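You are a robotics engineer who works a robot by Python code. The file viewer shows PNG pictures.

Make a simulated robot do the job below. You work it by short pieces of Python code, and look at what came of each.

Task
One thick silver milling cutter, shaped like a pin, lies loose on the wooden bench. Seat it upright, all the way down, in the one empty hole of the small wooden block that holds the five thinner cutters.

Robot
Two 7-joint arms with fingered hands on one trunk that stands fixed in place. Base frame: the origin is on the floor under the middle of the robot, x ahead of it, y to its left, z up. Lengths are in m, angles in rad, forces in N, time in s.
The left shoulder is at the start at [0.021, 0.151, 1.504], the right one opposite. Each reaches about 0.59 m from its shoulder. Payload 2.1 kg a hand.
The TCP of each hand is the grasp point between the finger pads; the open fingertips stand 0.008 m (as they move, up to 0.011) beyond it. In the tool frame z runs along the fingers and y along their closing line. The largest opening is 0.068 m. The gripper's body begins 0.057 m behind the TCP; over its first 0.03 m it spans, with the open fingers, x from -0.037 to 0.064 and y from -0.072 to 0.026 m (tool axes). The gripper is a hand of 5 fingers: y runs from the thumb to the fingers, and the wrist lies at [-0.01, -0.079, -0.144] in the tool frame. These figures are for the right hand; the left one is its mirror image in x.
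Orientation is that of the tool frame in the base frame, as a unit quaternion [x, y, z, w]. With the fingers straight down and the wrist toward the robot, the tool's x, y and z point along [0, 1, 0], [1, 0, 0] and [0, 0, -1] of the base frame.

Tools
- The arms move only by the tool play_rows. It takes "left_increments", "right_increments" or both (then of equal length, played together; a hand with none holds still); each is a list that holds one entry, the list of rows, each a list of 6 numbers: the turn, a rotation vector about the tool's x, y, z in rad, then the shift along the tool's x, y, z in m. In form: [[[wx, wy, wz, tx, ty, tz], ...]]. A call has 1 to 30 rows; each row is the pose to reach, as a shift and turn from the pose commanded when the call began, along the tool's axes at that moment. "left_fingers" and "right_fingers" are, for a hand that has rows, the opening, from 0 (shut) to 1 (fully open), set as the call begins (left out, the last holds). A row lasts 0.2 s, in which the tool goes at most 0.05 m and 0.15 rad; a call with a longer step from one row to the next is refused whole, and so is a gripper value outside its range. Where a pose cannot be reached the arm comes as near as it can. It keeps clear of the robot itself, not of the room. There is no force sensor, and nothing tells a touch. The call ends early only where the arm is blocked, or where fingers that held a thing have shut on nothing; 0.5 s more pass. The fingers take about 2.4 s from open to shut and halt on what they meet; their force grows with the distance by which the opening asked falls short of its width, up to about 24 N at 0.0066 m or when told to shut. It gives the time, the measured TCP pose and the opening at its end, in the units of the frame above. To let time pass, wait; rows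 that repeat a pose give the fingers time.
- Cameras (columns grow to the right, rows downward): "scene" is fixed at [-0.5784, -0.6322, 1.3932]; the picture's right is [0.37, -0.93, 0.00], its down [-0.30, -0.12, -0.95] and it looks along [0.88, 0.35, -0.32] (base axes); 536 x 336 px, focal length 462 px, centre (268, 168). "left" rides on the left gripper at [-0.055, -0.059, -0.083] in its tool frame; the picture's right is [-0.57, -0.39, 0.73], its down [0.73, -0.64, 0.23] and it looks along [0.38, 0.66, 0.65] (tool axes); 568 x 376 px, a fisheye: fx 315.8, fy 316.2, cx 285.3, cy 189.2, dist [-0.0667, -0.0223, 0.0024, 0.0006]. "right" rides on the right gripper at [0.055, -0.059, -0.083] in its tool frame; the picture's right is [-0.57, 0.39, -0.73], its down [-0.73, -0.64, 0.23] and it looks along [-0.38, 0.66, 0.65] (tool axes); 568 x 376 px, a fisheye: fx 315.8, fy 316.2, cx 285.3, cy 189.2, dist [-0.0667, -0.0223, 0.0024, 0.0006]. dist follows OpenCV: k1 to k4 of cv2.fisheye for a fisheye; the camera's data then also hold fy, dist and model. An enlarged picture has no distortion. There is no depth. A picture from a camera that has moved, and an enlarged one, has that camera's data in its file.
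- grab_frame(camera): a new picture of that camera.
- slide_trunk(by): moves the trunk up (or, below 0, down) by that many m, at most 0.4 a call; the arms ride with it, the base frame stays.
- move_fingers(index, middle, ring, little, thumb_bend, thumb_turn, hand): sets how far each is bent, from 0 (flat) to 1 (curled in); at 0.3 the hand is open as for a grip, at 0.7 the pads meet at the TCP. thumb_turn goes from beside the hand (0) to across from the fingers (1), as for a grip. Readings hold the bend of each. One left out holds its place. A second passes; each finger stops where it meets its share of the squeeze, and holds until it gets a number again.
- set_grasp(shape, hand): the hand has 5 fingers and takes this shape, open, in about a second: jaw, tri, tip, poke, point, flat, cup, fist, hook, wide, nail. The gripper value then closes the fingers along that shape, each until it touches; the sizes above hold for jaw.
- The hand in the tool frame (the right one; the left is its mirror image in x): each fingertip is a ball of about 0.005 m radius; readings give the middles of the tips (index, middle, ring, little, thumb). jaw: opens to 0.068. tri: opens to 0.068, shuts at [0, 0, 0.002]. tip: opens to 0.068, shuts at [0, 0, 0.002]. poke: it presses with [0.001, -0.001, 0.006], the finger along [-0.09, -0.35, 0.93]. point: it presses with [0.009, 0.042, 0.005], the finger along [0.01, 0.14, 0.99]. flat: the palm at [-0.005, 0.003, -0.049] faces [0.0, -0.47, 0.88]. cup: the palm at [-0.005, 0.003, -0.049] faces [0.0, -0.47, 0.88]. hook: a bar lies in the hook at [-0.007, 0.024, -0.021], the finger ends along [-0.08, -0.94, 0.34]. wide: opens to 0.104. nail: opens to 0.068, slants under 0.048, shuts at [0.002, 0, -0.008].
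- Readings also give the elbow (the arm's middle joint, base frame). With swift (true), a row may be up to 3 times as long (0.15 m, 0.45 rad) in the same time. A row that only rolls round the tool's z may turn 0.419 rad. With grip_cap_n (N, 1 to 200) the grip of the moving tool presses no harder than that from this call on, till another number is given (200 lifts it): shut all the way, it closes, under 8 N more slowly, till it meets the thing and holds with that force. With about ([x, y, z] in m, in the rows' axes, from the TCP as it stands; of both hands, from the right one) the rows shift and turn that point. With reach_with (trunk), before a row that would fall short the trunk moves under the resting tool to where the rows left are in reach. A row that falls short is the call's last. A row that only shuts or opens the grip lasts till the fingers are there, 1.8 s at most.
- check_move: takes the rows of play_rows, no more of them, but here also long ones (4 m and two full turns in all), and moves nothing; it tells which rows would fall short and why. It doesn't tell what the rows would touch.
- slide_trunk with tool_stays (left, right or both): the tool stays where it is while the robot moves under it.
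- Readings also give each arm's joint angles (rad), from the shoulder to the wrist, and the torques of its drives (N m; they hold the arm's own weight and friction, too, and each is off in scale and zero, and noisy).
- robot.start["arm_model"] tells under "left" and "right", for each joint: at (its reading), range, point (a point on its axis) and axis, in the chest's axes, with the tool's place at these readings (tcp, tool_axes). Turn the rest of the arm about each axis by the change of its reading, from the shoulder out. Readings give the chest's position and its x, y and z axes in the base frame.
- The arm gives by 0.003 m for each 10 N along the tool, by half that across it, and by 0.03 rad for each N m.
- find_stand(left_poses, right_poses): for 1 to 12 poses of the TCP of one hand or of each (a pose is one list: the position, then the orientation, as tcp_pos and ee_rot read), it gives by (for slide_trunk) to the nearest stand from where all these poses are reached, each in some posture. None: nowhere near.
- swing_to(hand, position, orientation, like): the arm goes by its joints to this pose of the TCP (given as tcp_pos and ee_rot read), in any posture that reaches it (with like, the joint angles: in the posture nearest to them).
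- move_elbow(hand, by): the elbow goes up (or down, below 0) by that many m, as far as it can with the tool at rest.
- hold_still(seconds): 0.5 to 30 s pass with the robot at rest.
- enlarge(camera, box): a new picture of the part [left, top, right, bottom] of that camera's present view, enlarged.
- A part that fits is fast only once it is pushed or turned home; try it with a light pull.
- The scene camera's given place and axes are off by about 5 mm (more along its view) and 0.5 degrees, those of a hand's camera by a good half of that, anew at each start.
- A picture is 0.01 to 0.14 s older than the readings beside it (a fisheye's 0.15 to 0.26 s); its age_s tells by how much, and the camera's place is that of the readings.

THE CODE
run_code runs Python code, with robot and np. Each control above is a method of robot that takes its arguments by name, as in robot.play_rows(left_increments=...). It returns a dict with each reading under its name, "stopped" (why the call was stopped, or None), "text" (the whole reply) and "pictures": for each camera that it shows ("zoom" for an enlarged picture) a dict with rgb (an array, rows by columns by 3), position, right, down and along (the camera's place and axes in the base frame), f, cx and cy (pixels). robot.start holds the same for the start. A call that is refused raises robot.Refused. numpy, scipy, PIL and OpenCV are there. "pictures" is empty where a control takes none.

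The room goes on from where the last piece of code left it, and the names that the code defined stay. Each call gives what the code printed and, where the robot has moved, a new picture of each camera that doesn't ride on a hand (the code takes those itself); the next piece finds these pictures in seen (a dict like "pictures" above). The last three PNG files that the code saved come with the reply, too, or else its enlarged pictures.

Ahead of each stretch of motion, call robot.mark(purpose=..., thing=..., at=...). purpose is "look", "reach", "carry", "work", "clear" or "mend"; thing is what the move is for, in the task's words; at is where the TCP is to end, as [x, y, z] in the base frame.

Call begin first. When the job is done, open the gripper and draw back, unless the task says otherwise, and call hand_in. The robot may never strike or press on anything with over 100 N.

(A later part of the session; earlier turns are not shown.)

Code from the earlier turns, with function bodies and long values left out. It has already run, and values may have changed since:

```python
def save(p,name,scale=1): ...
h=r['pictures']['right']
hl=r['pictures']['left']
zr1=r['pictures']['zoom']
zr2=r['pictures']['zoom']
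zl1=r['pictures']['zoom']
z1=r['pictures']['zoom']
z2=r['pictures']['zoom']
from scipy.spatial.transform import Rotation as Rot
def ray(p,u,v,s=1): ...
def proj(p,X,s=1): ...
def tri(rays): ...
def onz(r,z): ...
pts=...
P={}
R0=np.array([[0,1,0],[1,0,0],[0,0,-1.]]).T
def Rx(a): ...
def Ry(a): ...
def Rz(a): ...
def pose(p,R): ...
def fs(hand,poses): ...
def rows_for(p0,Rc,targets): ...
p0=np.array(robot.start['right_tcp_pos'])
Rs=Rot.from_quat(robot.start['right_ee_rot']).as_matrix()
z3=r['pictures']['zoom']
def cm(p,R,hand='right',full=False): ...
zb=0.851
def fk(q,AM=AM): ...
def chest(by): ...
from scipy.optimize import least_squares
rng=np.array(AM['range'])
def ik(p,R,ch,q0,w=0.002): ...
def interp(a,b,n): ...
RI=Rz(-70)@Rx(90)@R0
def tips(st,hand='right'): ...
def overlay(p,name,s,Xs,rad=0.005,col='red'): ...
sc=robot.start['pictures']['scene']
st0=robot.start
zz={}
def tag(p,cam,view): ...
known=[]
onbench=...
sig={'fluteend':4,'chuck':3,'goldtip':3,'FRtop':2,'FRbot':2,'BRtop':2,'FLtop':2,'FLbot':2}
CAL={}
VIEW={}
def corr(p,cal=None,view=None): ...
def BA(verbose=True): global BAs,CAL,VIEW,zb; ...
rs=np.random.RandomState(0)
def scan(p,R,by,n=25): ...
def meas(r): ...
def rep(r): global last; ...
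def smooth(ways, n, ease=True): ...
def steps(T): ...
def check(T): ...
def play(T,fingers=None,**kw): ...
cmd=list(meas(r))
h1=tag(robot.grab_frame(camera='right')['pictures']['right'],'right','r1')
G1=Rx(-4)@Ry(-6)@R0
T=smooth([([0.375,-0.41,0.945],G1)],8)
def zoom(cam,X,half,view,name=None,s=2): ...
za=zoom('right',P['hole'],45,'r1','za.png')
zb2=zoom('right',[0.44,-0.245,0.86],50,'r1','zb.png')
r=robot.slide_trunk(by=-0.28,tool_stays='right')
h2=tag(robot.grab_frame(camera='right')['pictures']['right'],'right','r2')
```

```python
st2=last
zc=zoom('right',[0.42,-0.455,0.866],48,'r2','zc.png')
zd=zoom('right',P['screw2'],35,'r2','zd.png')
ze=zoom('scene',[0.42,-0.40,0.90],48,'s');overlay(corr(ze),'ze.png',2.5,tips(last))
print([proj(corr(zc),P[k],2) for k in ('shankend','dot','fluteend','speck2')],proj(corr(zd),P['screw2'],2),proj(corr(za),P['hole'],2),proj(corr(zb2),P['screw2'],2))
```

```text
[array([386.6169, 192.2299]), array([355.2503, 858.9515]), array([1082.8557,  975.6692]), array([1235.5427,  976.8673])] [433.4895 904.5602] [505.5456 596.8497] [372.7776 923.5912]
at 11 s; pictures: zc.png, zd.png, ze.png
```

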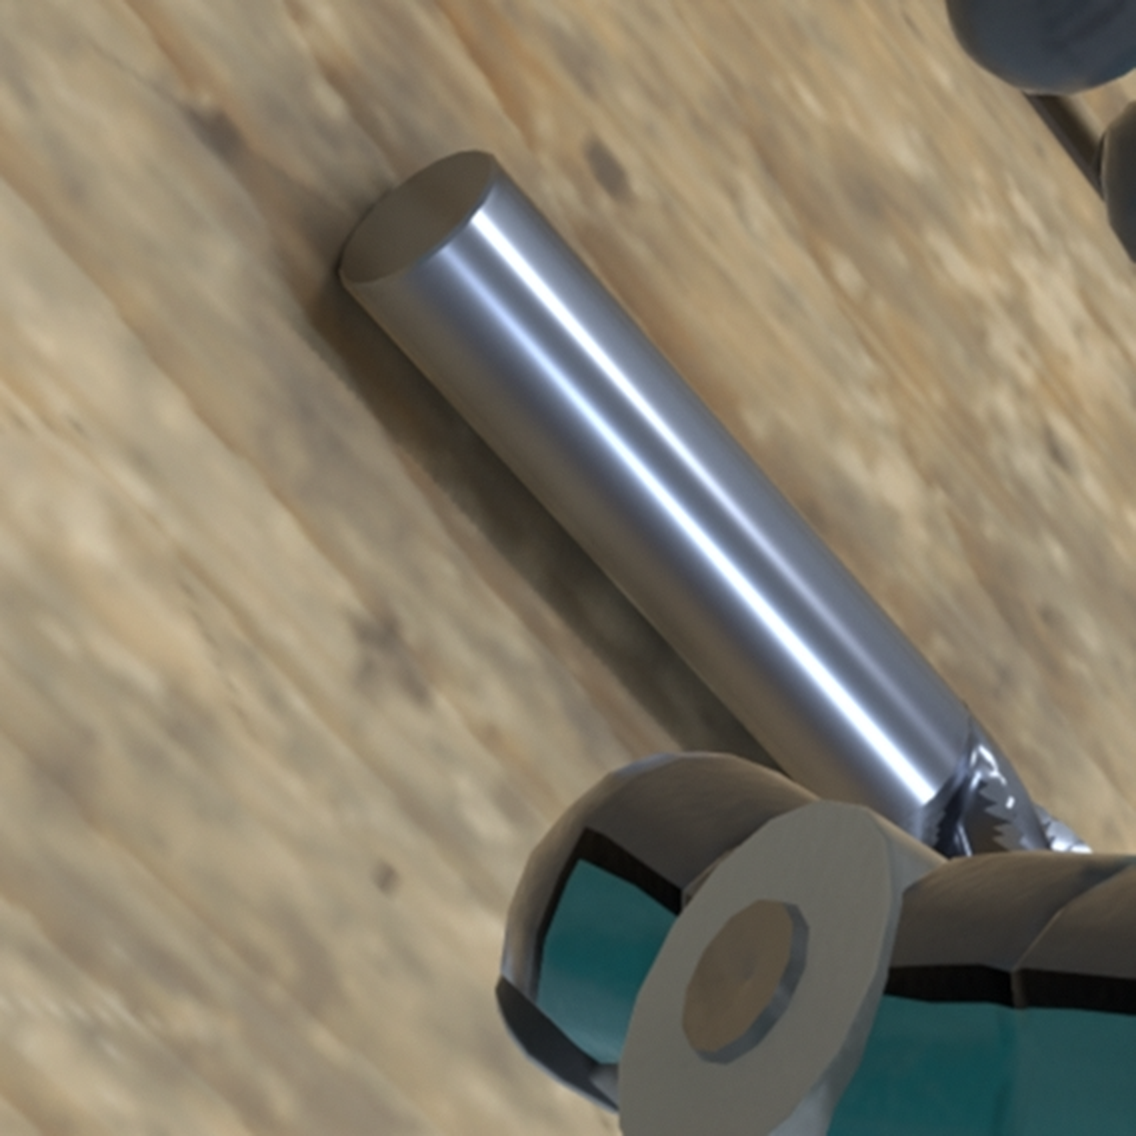

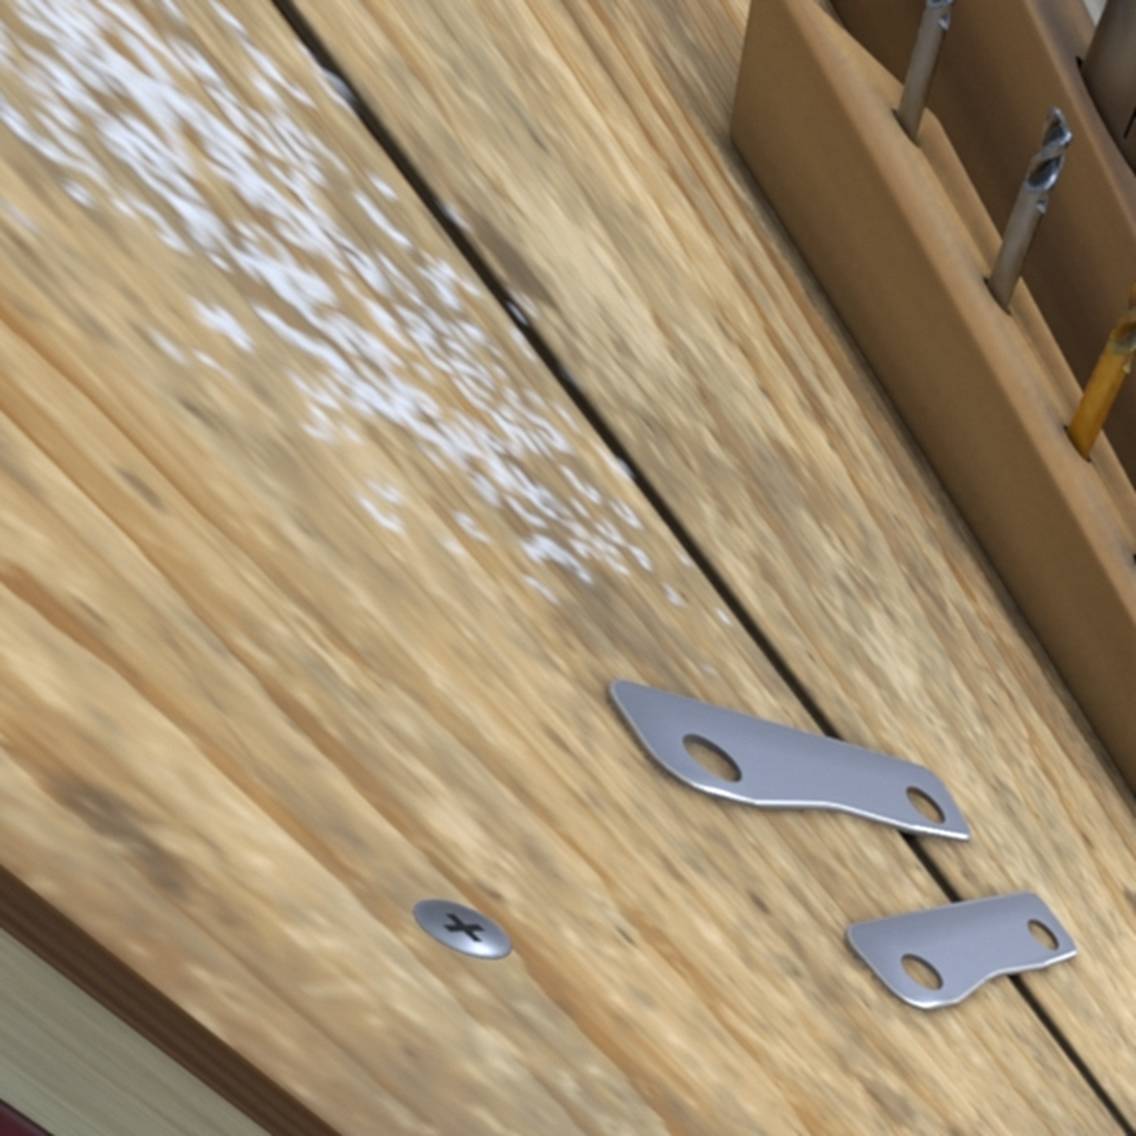

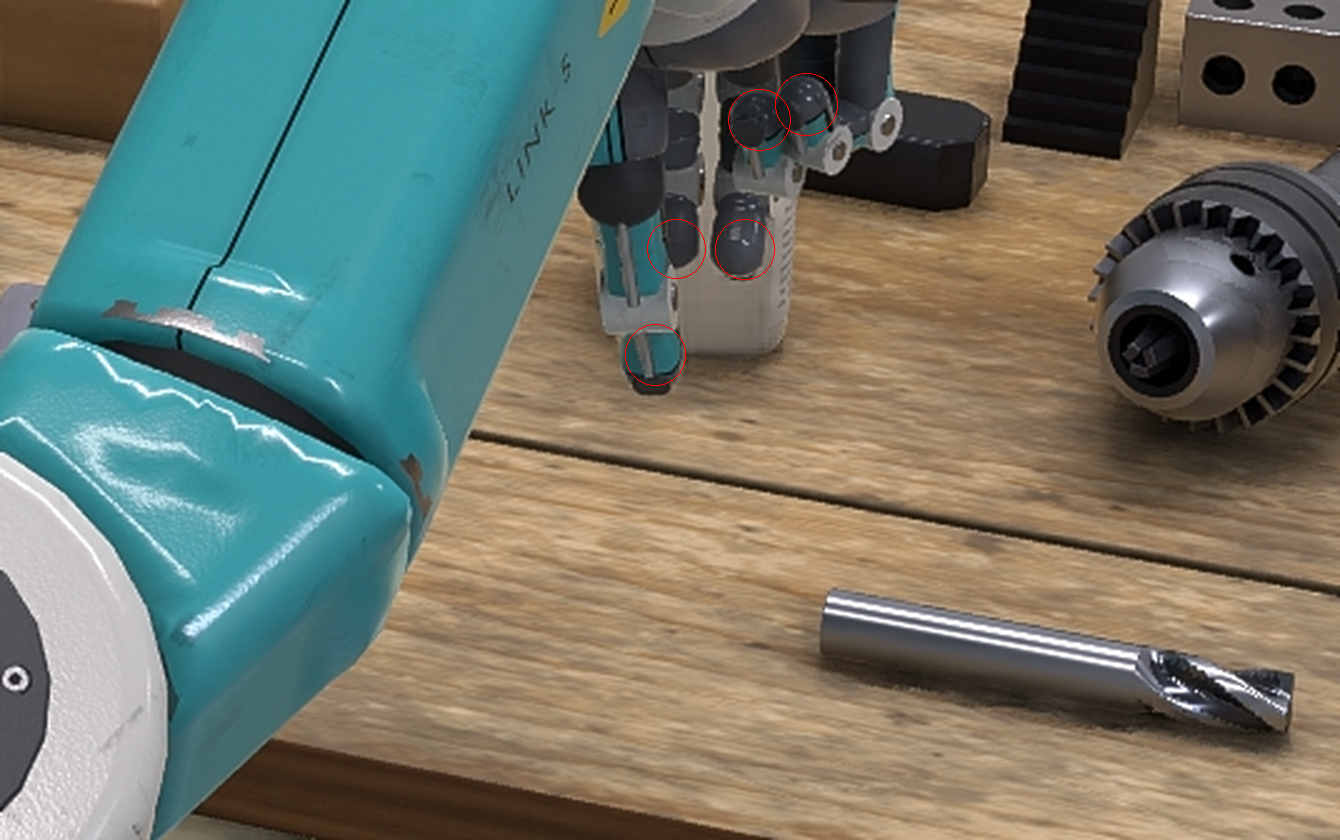

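```python
pts['hole'].append((za,488,613,2))
pts['FRbot'].append((za,288,900,2));pts['FRtop'].append((za,495,772,2))
pts['FLbot'].append((zd,731,137,2))
pts['screw2']=[(h,325,376,2),(hl,984,164,2),(zb2,359,947,2),(zd,463,927,2)];onbench['screw2']=0.0005
pts['shankend'].append((zc,418,216,2))
pts['dot'].append((zc,386,878,2))
pts['knot']=[(z2,342,323,2.5),(zr2,486,317,2),(zc,607,168,2)];onbench['knot']=0;sig['knot']=2
pts['s1a']=[(zb2,453,378,2),(zd,712,758,2)]
pts['s1b']=[(zb2,642,252,2),(zd,925,805,2)]
pts['s2a']=[(zb2,716,703,2),(zd,922,972,2)]
pts['s2b']=[(zb2,817,472,2),(zd,1043,934,2)]
pts['h5']=[(z1,820,508,2.5),(zr1,691,798,2),(zl1,599,481,2),(za,378,398,2)]
pts['h3']=[(z1,522,460,2.5),(zr1,518,560,2),(zl1,417,730,2),(zd,1079,443,2)]
pts['h1']=[(z1,233,414,2.5),(zr1,329,300,2),(zl1,252,957,2),(zd,908,127,2)]
for k in ('h5','h3','h1'): sig[k]=1.5
sig['speck']=3
for X,(u,v) in zip(tips(st2)[[0,1,4]],[(673,241),(741,249),(652,361)]): known.append((X,(ze,u,v,2.5),0.001))
BA()
print(P['fluteend']-P['shankend'])
```

```text
hole [ 0.6057 -0.235   0.8973] [-0.4  0.   0.4  0.  -0.1  0.  -0.   0.2]
bighole [ 0.7092 -0.2047  0.9187] [-0.2  0.2  0.2 -0.1  0.  -0. ]
screw [ 0.7237 -0.2502  0.8643] [-0.7  0.1  0.4 -0.2  0.1 -0.5]
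FRtop [ 0.5838 -0.2495  0.8958] [ 0.  -0.8  0.7  1.4 -0.1  0.1 -0.7 -0.5]
FRbot [ 0.5823 -0.2493  0.8646] [-1.1 -0.4 -0.3  0.5  1.  -0.8  1.2 -1.1]
BRtop [ 0.6287 -0.2493  0.8962] [-0.9  0.3  0.8  1.8 -1.3  0.2]
FLtop [ 0.5824 -0.0719  0.897 ] [ 0.2 -0.4 -1.   1.1 -1.4 -0.3]
FLbot [ 0.5833 -0.0713  0.8651] [ 0.4 -0.9 -0.7  0.6  0.5  1.   1.4 -0.7]
goldtip [ 0.6067 -0.2055  0.9467] [ 0.1 -0.   0.1 -0.3  0.3  0.1]
shankend [ 0.4217 -0.4286  0.8674] [-3.  -1.5 -0.5 -1.6  1.2  1.4]
fluteend [ 0.4191 -0.5093  0.8704] [-3.3 -2.1  3.1  1.7]
speck [ 0.536  -0.5315  0.8646] [ 1.4 -3.2 -2.1  0.7]
speck2 [ 0.4357 -0.5328  0.8622] [-1.3 -0.9  1.3  0.8]
dot [ 0.3923 -0.4549  0.8613] [-3.9  0.3  0.2 -1.1  1.4  1. ]
chuck [ 0.5086 -0.4692  0.8891] [-0.6  0.7  0.7 -0.1]
screw2 [ 0.386  -0.2486  0.8641] [ 0.7  0.1  0.5  0.9  0.6 -0.2 -0.4  0.1]
knot [ 0.4272 -0.4304  0.8771] [ 42.4  14.1  -7.7   3.4 -11.3  -9.4]
s1a [ 0.4456 -0.2207  0.8656] [-0.   0.   0.1 -0.1]
s1b [ 0.4893 -0.2256  0.8659] [-0.1  0.1  0.2 -0.3]
s2a [ 0.4533 -0.262   0.8658] [-0.   0.   0.  -0.1]
s2b [ 0.4969 -0.256   0.8659] [ 0.  -0.  -0.1  0.1]
h5 [ 0.6062 -0.2051  0.8971] [-0.5 -0.6  0.3  0.  -0.1 -0.  -0.3  0.3]
h3 [ 0.6055 -0.1454  0.8979] [-0.5 -0.6  0.1  0.2  0.2  0.4  0.4  0.3]
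h1 [ 0.6055 -0.086   0.8983] [ 0.5 -0.2 -0.1  0.1  0.1  0.6  0.3 -0.1]
cal {'scene': array([ 0.0002,  0.0031, -0.0034,  0.004 , -0.0118, -0.0074]), 'right': array([ 0.0004, -0.0021, -0.0072, -0.005 ,  0.0027,  0.0064]), 'left': array([ 0.003 , -0.0002,  0.    ,  0.0004,  0.002 ,  0.0033])} 
views {'l0': array([ 0.0001, -0.    ,  0.    ,  0.    ,  0.0002,  0.0003]), 'r0': array([-0.0005,  0.0001,  0.0005, -0.0005, -0.0005,  0.0013]), 'r1': array([ 0.0008, -0.0002,  0.0001,  0.    ,  0.0028,  0.0003]), 'r2': array([-0.0004, -0.    , -0.0008, -0.    , -0.0021, -0.0011])} 
zb 0.8647714177265888 +- 0.0007494907948218627 cost 1043.8743332012787 n 144 sd hole [0.0012 0.0007 0.0008]
[-0.0025 -0.0807  0.003 ]
at 11 s; pictures: none, as the robot has not moved
```

```python
pts['knot']=pts['knot'][1:]
BA()
print(P['fluteend']-P['shankend'])
```

```text
hole [ 0.6087 -0.2353  0.894 ] [-0.1  0.3 -0.  -0.3  0.   0.1  0.2  0.1]
bighole [ 0.714  -0.2048  0.9145] [-0.  -0.1  0.2  0.1  0.   0.2]
screw [ 0.7288 -0.2506  0.8597] [-0.4 -0.   0.2  0.2 -0.1 -0.1]
FRtop [ 0.5866 -0.2499  0.8926] [ 0.6 -0.2  0.1  1.2  0.1  0.2 -0.3 -0.8]
FRbot [ 0.5862 -0.2498  0.8604] [ 0.3  0.9 -0.6 -0.   0.2 -0.5  0.3 -0.7]
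BRtop [ 0.6318 -0.2496  0.893 ] [-0.7  0.2  0.6  1.7 -1.2  0.1]
FLtop [ 0.5857 -0.0716  0.8932] [-0.1  0.1 -0.9  0.5 -0.9 -1. ]
FLbot [ 0.5871 -0.0707  0.8607] [-0.   0.  -0.7 -0.3  0.4  0.6  0.7  0.3]
goldtip [ 0.6097 -0.2057  0.9437] [ 0.4 -0.1 -0.1 -0.9  0.8  0. ]
shankend [ 0.4235 -0.4299  0.8657] [ 0.5 -0.7 -0.1  0.1 -0.2 -0. ]
fluteend [ 0.423  -0.5107  0.8661] [ 0.6  2.7 -0.3 -1.1]
speck [ 0.5406 -0.533   0.8604] [ 3.8 -0.5 -4.3 -1.1]
speck2 [ 0.4384 -0.5334  0.8599] [ 0.1 -0.1 -0.1  0. ]
dot [ 0.3942 -0.4559  0.8599] [-0.6  0.6  0.4  0.   0.1 -0. ]
chuck [ 0.5107 -0.4696  0.8875] [-0.2  0.3  0.3 -0. ]
screw2 [ 0.3889 -0.2499  0.8599] [ 0.7 -0.1  0.3  0.6  0.3 -0.1 -0.2  0.1]
knot [ 0.4423 -0.443   0.8599] [ 0.1  0.  -0.  -0. ]
s1a [ 0.4489 -0.2216  0.8615] [-0.   0.   0.1 -0.1]
s1b [ 0.4931 -0.2264  0.8617] [-0.1  0.1  0.2 -0.2]
s2a [ 0.4569 -0.2632  0.8616] [-0.   0.   0.1 -0.1]
s2b [ 0.5009 -0.257   0.8617] [ 0.  -0.  -0.1  0.1]
h5 [ 0.6092 -0.2053  0.8937] [-0.3 -0.5  0.  -0.4  0.1 -0.1 -0.2  0.3]
h3 [ 0.6093 -0.1454  0.894 ] [-0.1 -0.2  0.3 -0.3  0.3 -0.1 -0.5  0.3]
h1 [ 0.6091 -0.0856  0.8944] [ 0.2 -0.1  0.2 -0.5  0.3 -0.1 -0.5  0.2]
cal {'scene': array([-0.005 , -0.0038, -0.0023, -0.0026, -0.0072, -0.0075]), 'right': array([ 0.0001, -0.0009, -0.0037, -0.0022,  0.0022,  0.0048]), 'left': array([ 0.0029, -0.0006,  0.0009, -0.0014,  0.0032,  0.0026])} 
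views {'l0': array([ 0.0001, -0.    ,  0.    , -0.0001,  0.0003,  0.0002]), 'r0': array([-0.    ,  0.0002,  0.    , -0.0002, -0.0006,  0.0005]), 'r1': array([ 0.0005, -0.0001,  0.    ,  0.0004,  0.0021,  0.0004]), 'r2': array([-0.0005, -0.0001, -0.0001, -0.0004, -0.0013, -0.0005])} 
zb 0.8599167219478531 +- 0.0007671890787385485 cost 28.66428312127362 n 142 sd hole [0.0012 0.0007 0.0008]
[-0.0005 -0.0808  0.0004]
at 11 s; pictures: none, as the robot has not moved
```

```python
G1=Rz(-0.4)@Rx(-2)@Ry(-5)@R0
pg=np.array([0.4231,-0.452,0.8688])
cmd=list(meas(last))
T=smooth([(pg+[0,0,0.06],G1),(pg+[0,0,0.014],G1)],8)
if check(T+[(pg,G1)]):
    r=play(T)
    zc=zoom('right',pg+[0,0,0.005],95,'r3');overlay(corr(zc),'zc.png',2,list(tips(last))+[P['shankend'],P['fluteend']])
    ze=zoom('scene',pg+[0,-0.01,0.02],42,'s');overlay(corr(ze),'ze.png',2.5,tips(last))
    print(tips(last))
```

```text
(np.float64(0.01609924928632879), 0.009796229176691021)
every row is in reach
right fingertips at the last pose, as now bent (base frame): [[0.441, -0.446, 0.868], [0.441, -0.458, 0.869], [0.414, -0.467, 0.905], [0.412, -0.474, 0.909], [0.403, -0.452, 0.866]]
stopped None t 13.3 tcp [ 0.4227 -0.4539  0.8835] err [-0.0004 -0.0019  0.0007] roterr [-0.0002 -0.0019  0.0012] w 0.0271
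 q [1.311, 1.0, -0.326, 0.689, 1.08, -1.265, -0.611] elbow [0.1781, -0.327, 0.9744] chest [0.0347, -0.0025, 1.004] [0.1434, -0.0025, 0.9897] left [0.2483, -0.0473, 0.6637]
 tips [[0.0057, 0.0191, 0.0036], [-0.0062, 0.0192, 0.0025], [-0.016, -0.0051, -0.036], [-0.024, -0.0057, -0.0399], [-0.0004, -0.019, 0.0018]] bend [0.53, 0.54, 0.95, 0.96, 0.55, 1.0] tau [4.92, 2.1, 1.03, 1.76, 0.09, 0.19, 0.03]
[[ 0.4421 -0.4484  0.8814]
 [ 0.442  -0.4602  0.8829]
 [ 0.4143 -0.4686  0.9194]
 [ 0.4133 -0.4765  0.9236]
 [ 0.4039 -0.4543  0.88  ]]
at 13 s; pictures: scene, zc.png, ze.png
```

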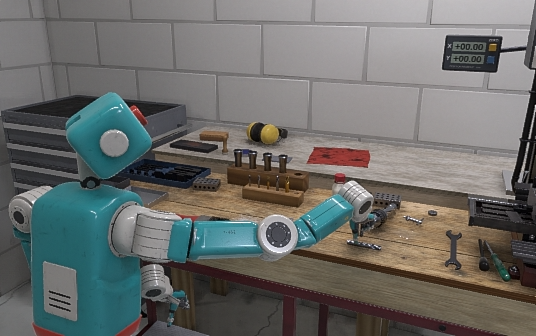

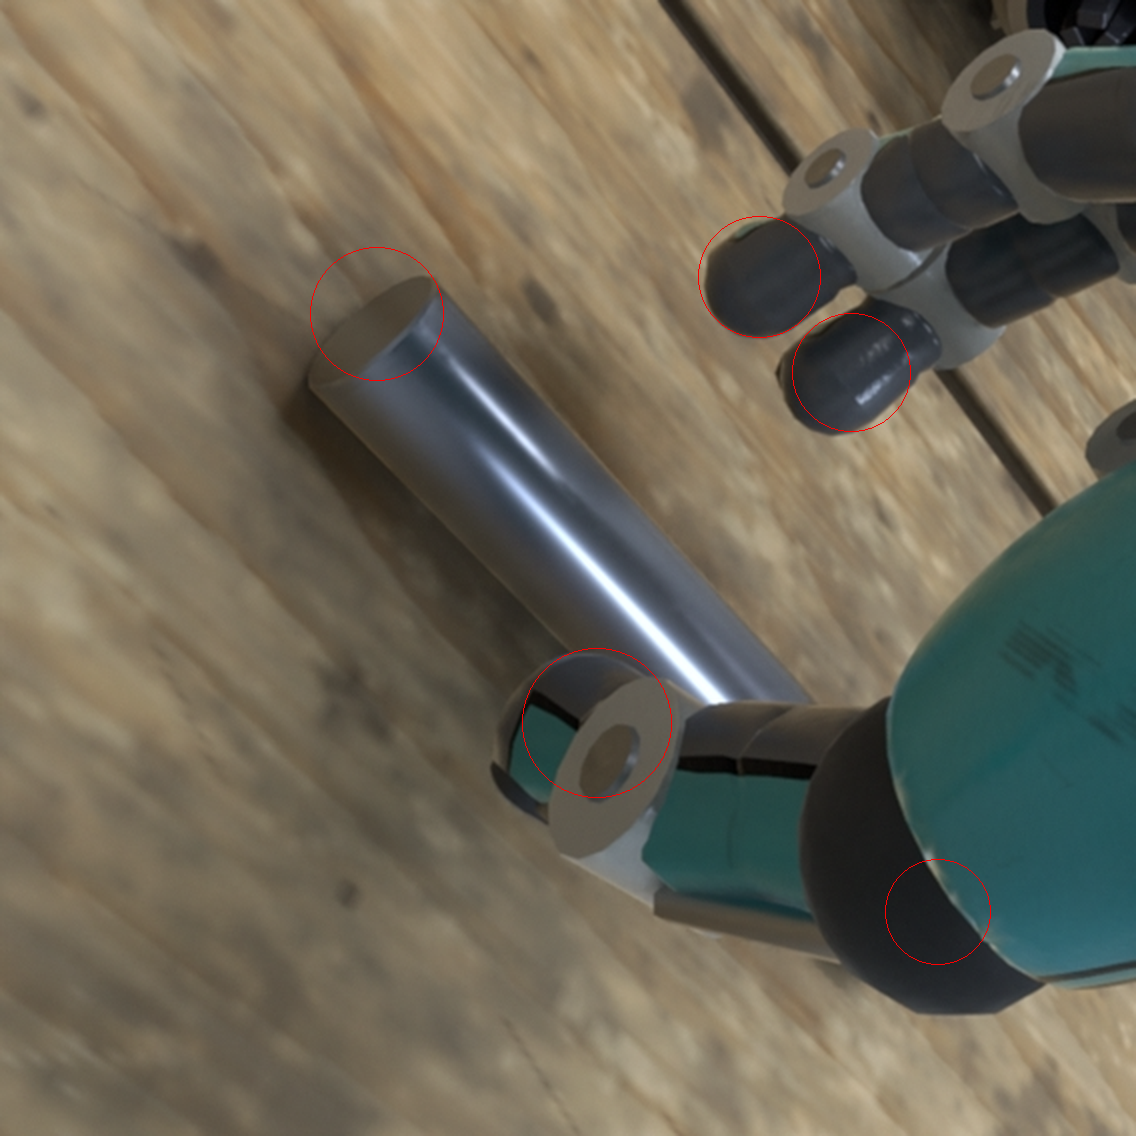

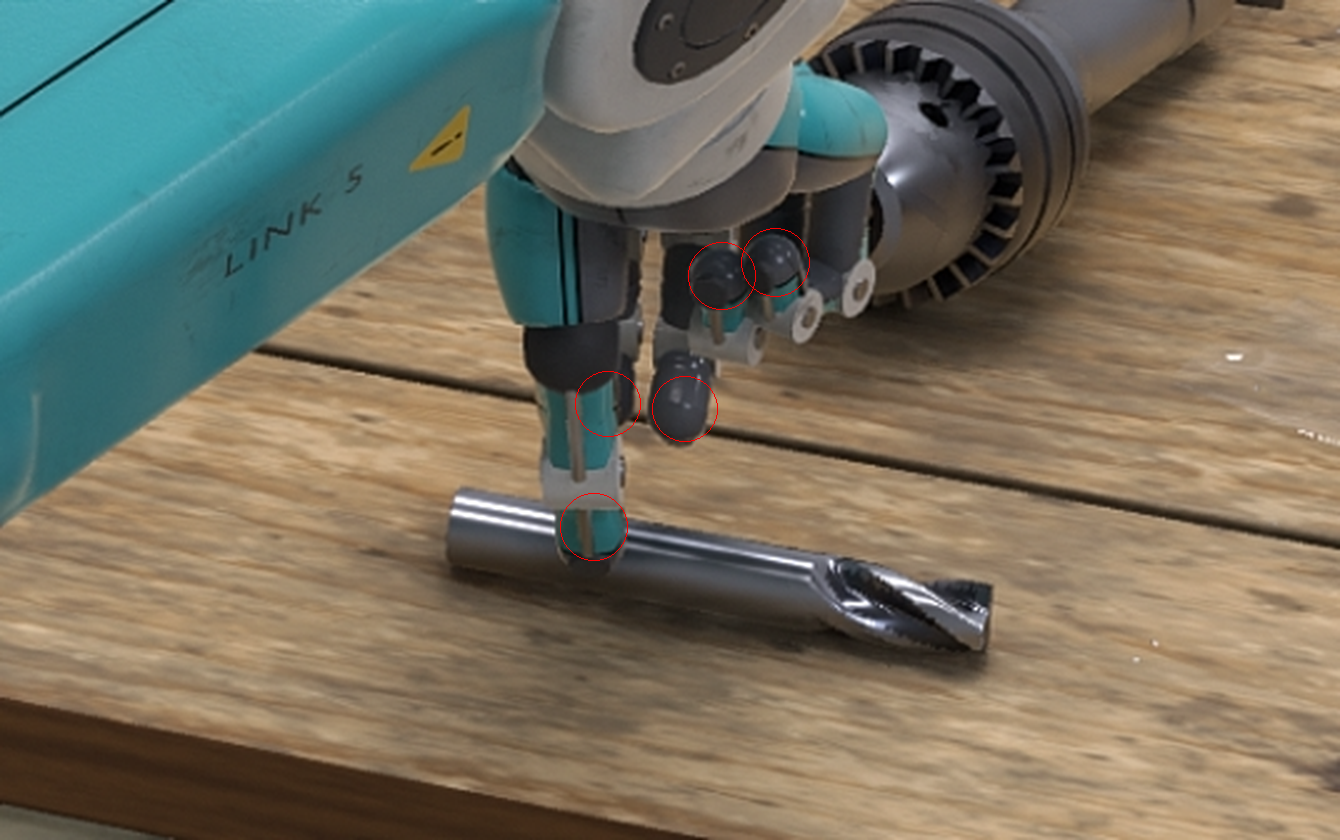

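```python
pts['shankend'].append((zc,372,332,2));pts['dot'].append((zc,347,894,2));pts['knot'].append((zc,539,300,2))
BA(False);print(P['shankend'],P['dot'],P['knot'],P['hole'])
```

```text
cal {'scene': array([-0.0058, -0.0039, -0.0024, -0.0028, -0.0065, -0.0069]), 'right': array([ 0.0003, -0.0013, -0.0042, -0.0037,  0.0016,  0.0052]), 'left': array([ 0.0029, -0.0005,  0.0009, -0.0008,  0.0034,  0.0035])} 
views {'l0': array([ 0.0001, -0.    ,  0.    , -0.0001,  0.0003,  0.0003]), 'r0': array([-0.0001,  0.0002,  0.0001, -0.0003, -0.0005,  0.0006]), 'r1': array([ 0.0004, -0.0001,  0.    ,  0.0002,  0.002 ,  0.0006]), 'r2': array([-0.0005,  0.0003, -0.0002, -0.001 , -0.0016, -0.0005]), 'r3': array([ 0.0002, -0.0005,  0.    ,  0.0008,  0.0002, -0.0002])} 
zb 0.8599689054096866 +- 0.0007470106378849751 cost 31.58001128646931 n 148 sd hole [0.0012 0.0007 0.0008]
[ 0.4229 -0.43    0.8657] [ 0.3935 -0.456   0.86  ] [ 0.4416 -0.443   0.86  ] [ 0.6084 -0.2356  0.8939]
at 13 s; pictures: none, as the robot has not moved
```

```python
cmd=list(meas(last))
pg=np.array([0.4228,-0.4539,0.8688])
r=play(smooth([(pg,cmd[1])],3))
r=play([tuple(cmd)],fingers=0.0,grip_cap_n=12)
stg1=last
zc=zoom('right',pg+[0,0,0.005],95,'r4');overlay(corr(zc),'zc.png',2,list(tips(last))+[P['shankend'],P['fluteend']])
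ze=zoom('scene',pg+[0,-0.01,0.02],42,'s');overlay(corr(ze),'ze.png',2.5,tips(last))
print(tips(last))
```

```text
stopped None t 14.4 tcp [ 0.4229 -0.4529  0.8698] err [0.0001 0.001  0.001 ] roterr [-0.0028 -0.0001 -0.0015] w 0.0271
 q [1.251, 0.997, -0.309, 0.693, 1.098, -1.227, -0.621] elbow [0.1727, -0.3301, 0.9667] chest [0.0349, -0.0027, 1.0038] [0.1425, -0.0015, 0.9898] left [0.2481, -0.047, 0.6637]
 tips [[0.0057, 0.0191, 0.0036], [-0.0062, 0.0192, 0.0025], [-0.016, -0.0051, -0.036], [-0.024, -0.0057, -0.0399], [-0.0008, -0.0167, 0.0018]] bend [0.53, 0.54, 0.95, 0.96, 0.55, 1.0] tau [3.14, 1.18, 0.04, 0.45, -0.18, -0.23, -0.06]
stopped None t 16.3 tcp [ 0.4231 -0.4534  0.8694] err [0.0003 0.0005 0.0006] roterr [-0.0001  0.0056  0.0013] w 0.0019
 q [1.269, 0.99, -0.314, 0.668, 1.091, -1.229, -0.632] elbow [0.176, -0.3262, 0.9694] chest [0.0345, -0.0028, 1.0037] [0.1422, -0.0017, 0.9898] left [0.2484, -0.0473, 0.6637]
 tips [[0.0065, 0.0038, 0.0031], [-0.0052, 0.0044, 0.0036], [-0.0158, -0.0044, -0.0389], [-0.023, -0.0052, -0.0443], [-0.0009, -0.0121, 0.0032]] bend [0.68, 0.7, 0.98, 0.99, 0.61, 1.0] tau [2.41, 1.39, 0.4, 1.02, 0.01, -0.03, 0.02]
[[ 0.4272 -0.447   0.8664]
 [ 0.4278 -0.4587  0.8664]
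 [ 0.4154 -0.4678  0.9083]
 [ 0.4141 -0.4748  0.9139]
 [ 0.4113 -0.4544  0.8652]]
at 16 s; pictures: scene, zc.png, ze.png
```

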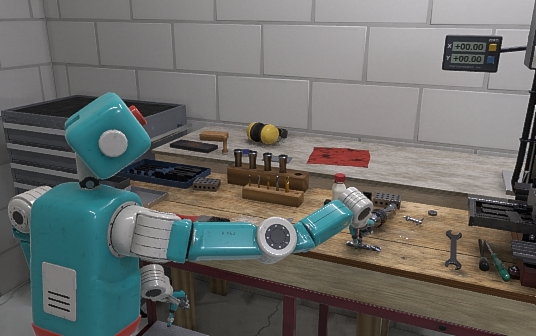

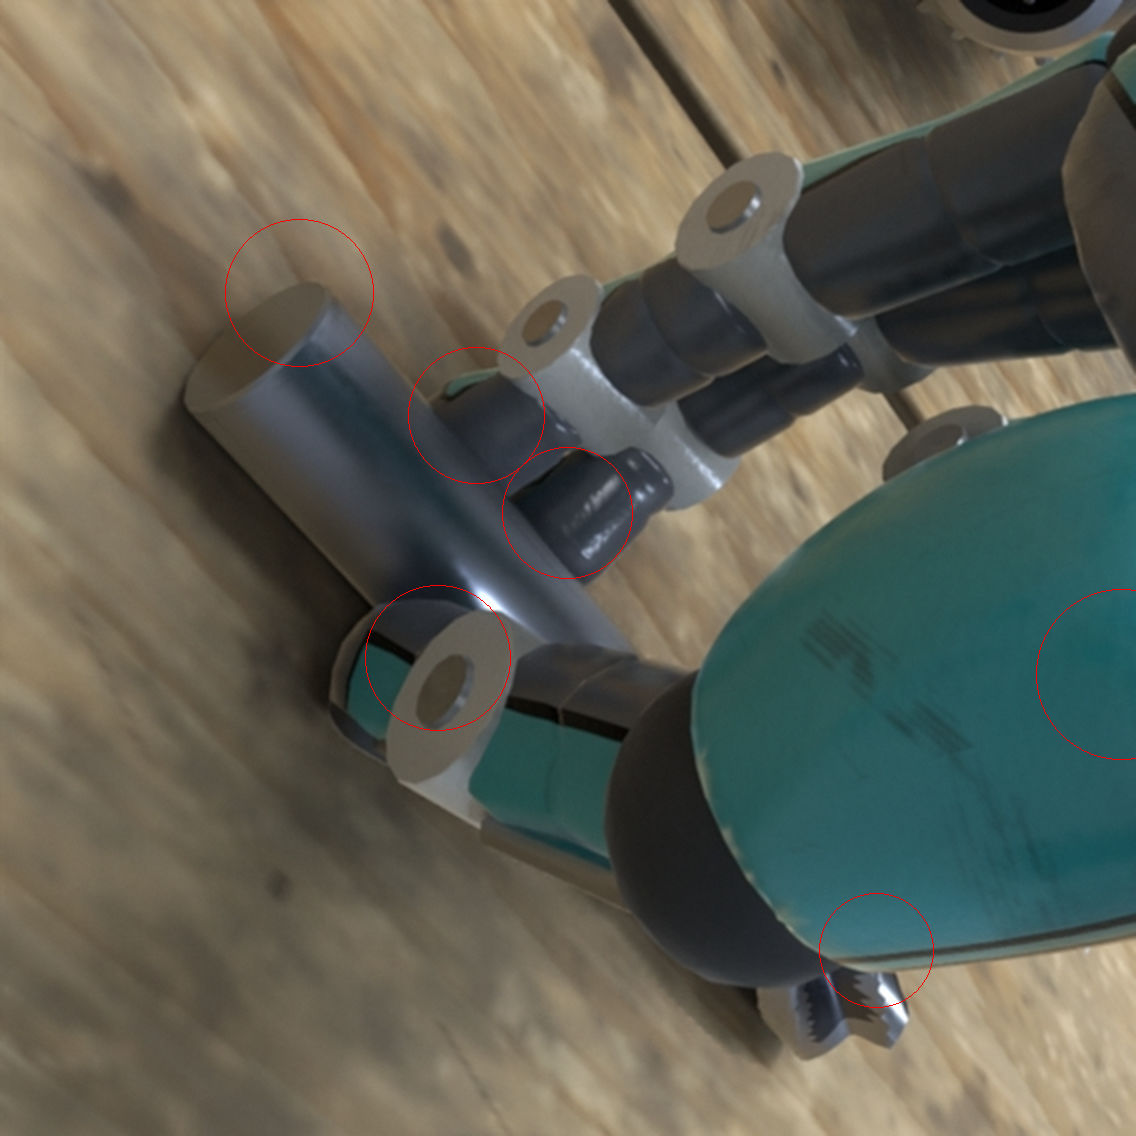

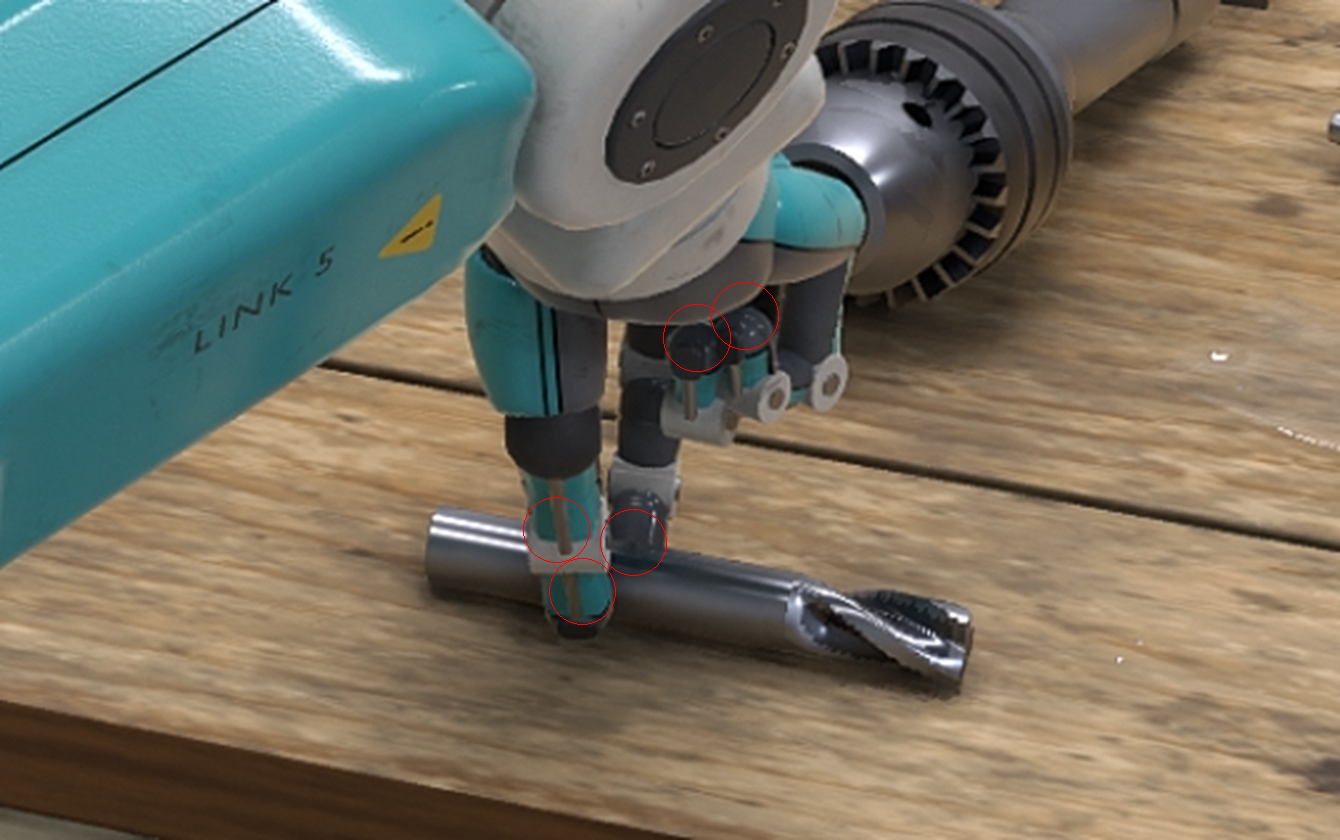

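```python
a,e=tri([ray(corr(zc),261,348,2),ray(corr(ze),435,550,2.5)]);print(a,e)
b,e=tri([ray(corr(zc),836,1008,2),ray(corr(ze),966,648,2.5)]);print(b,e)
p,R=meas(last);print(R.T@(a-p),R.T@(b-p))
zf=zoom('right',p+R@[0.004,-0.004,0.002],48,'r4','zf.png')
```

```text
[ 0.4185 -0.4305  0.8641] [0.0002 0.0002]
[ 0.4171 -0.5105  0.8642] [0.0006 0.0006]
[ 0.023  -0.005   0.0041] [-0.0569 -0.0064  0.0067]
at 16 s; pictures: zf.png
```

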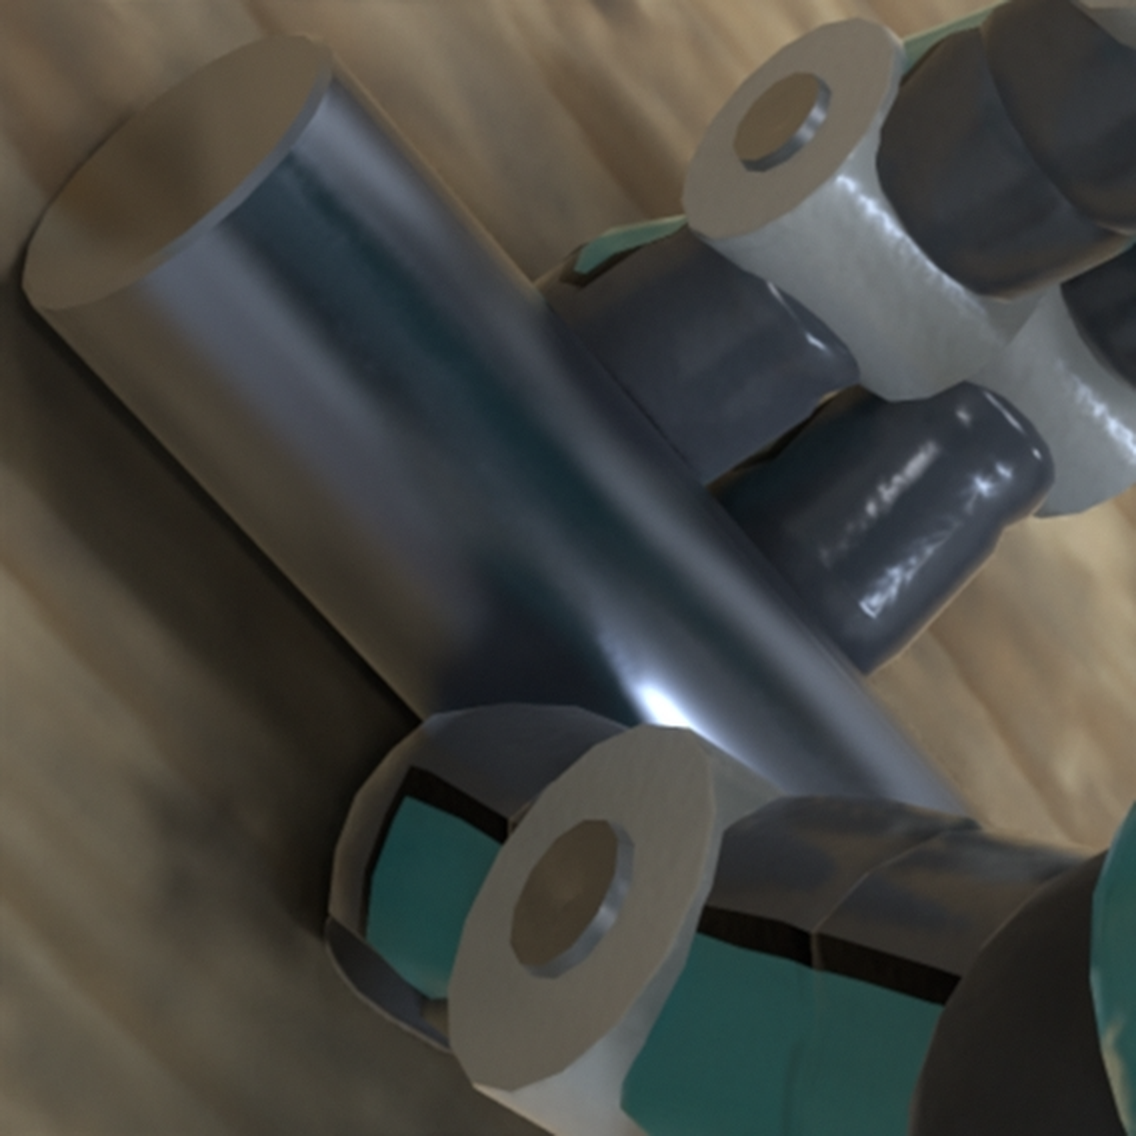

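```python
robot.mark(purpose='carry',thing='thick silver milling cutter',at=[0.405,-0.305,0.870])
r=play(smooth([(cmd[0]+[0,0.002,0.018],cmd[1])],4))
p,R=meas(last)
zc=zoom('right',p+[0,0,0.005],95,'r5');overlay(corr(zc),'zc.png',2,list(tips(last)))
ze=zoom('scene',p+[0,-0.01,0.01],42,'s');overlay(corr(ze),'ze.png',2.5,tips(last))
```

```text
stopped None t 17.7 tcp [ 0.4243 -0.4528  0.8857] err [ 0.0015 -0.0009 -0.0011] roterr [-0.0001  0.0028  0.0014] w 0.0018
 q [1.311, 0.998, -0.325, 0.698, 1.072, -1.272, -0.602] elbow [0.1763, -0.3304, 0.9728] chest [0.0357, -0.0032, 1.0045] [0.1435, -0.0025, 0.9896] left [0.2483, -0.0473, 0.6636]
 tips [[0.0061, 0.0028, 0.0028], [-0.007, 0.0023, 0.0032], [-0.0164, -0.0047, -0.0417], [-0.0245, -0.0045, -0.0462], [-0.0004, -0.0126, 0.0021]] bend [0.7, 0.7, 1.0, 1.0, 0.61, 1.0] tau [4.74, 2.33, 1.26, 1.83, 0.16, 0.22, -0.01]
at 18 s; pictures: scene, zc.png, ze.png
```

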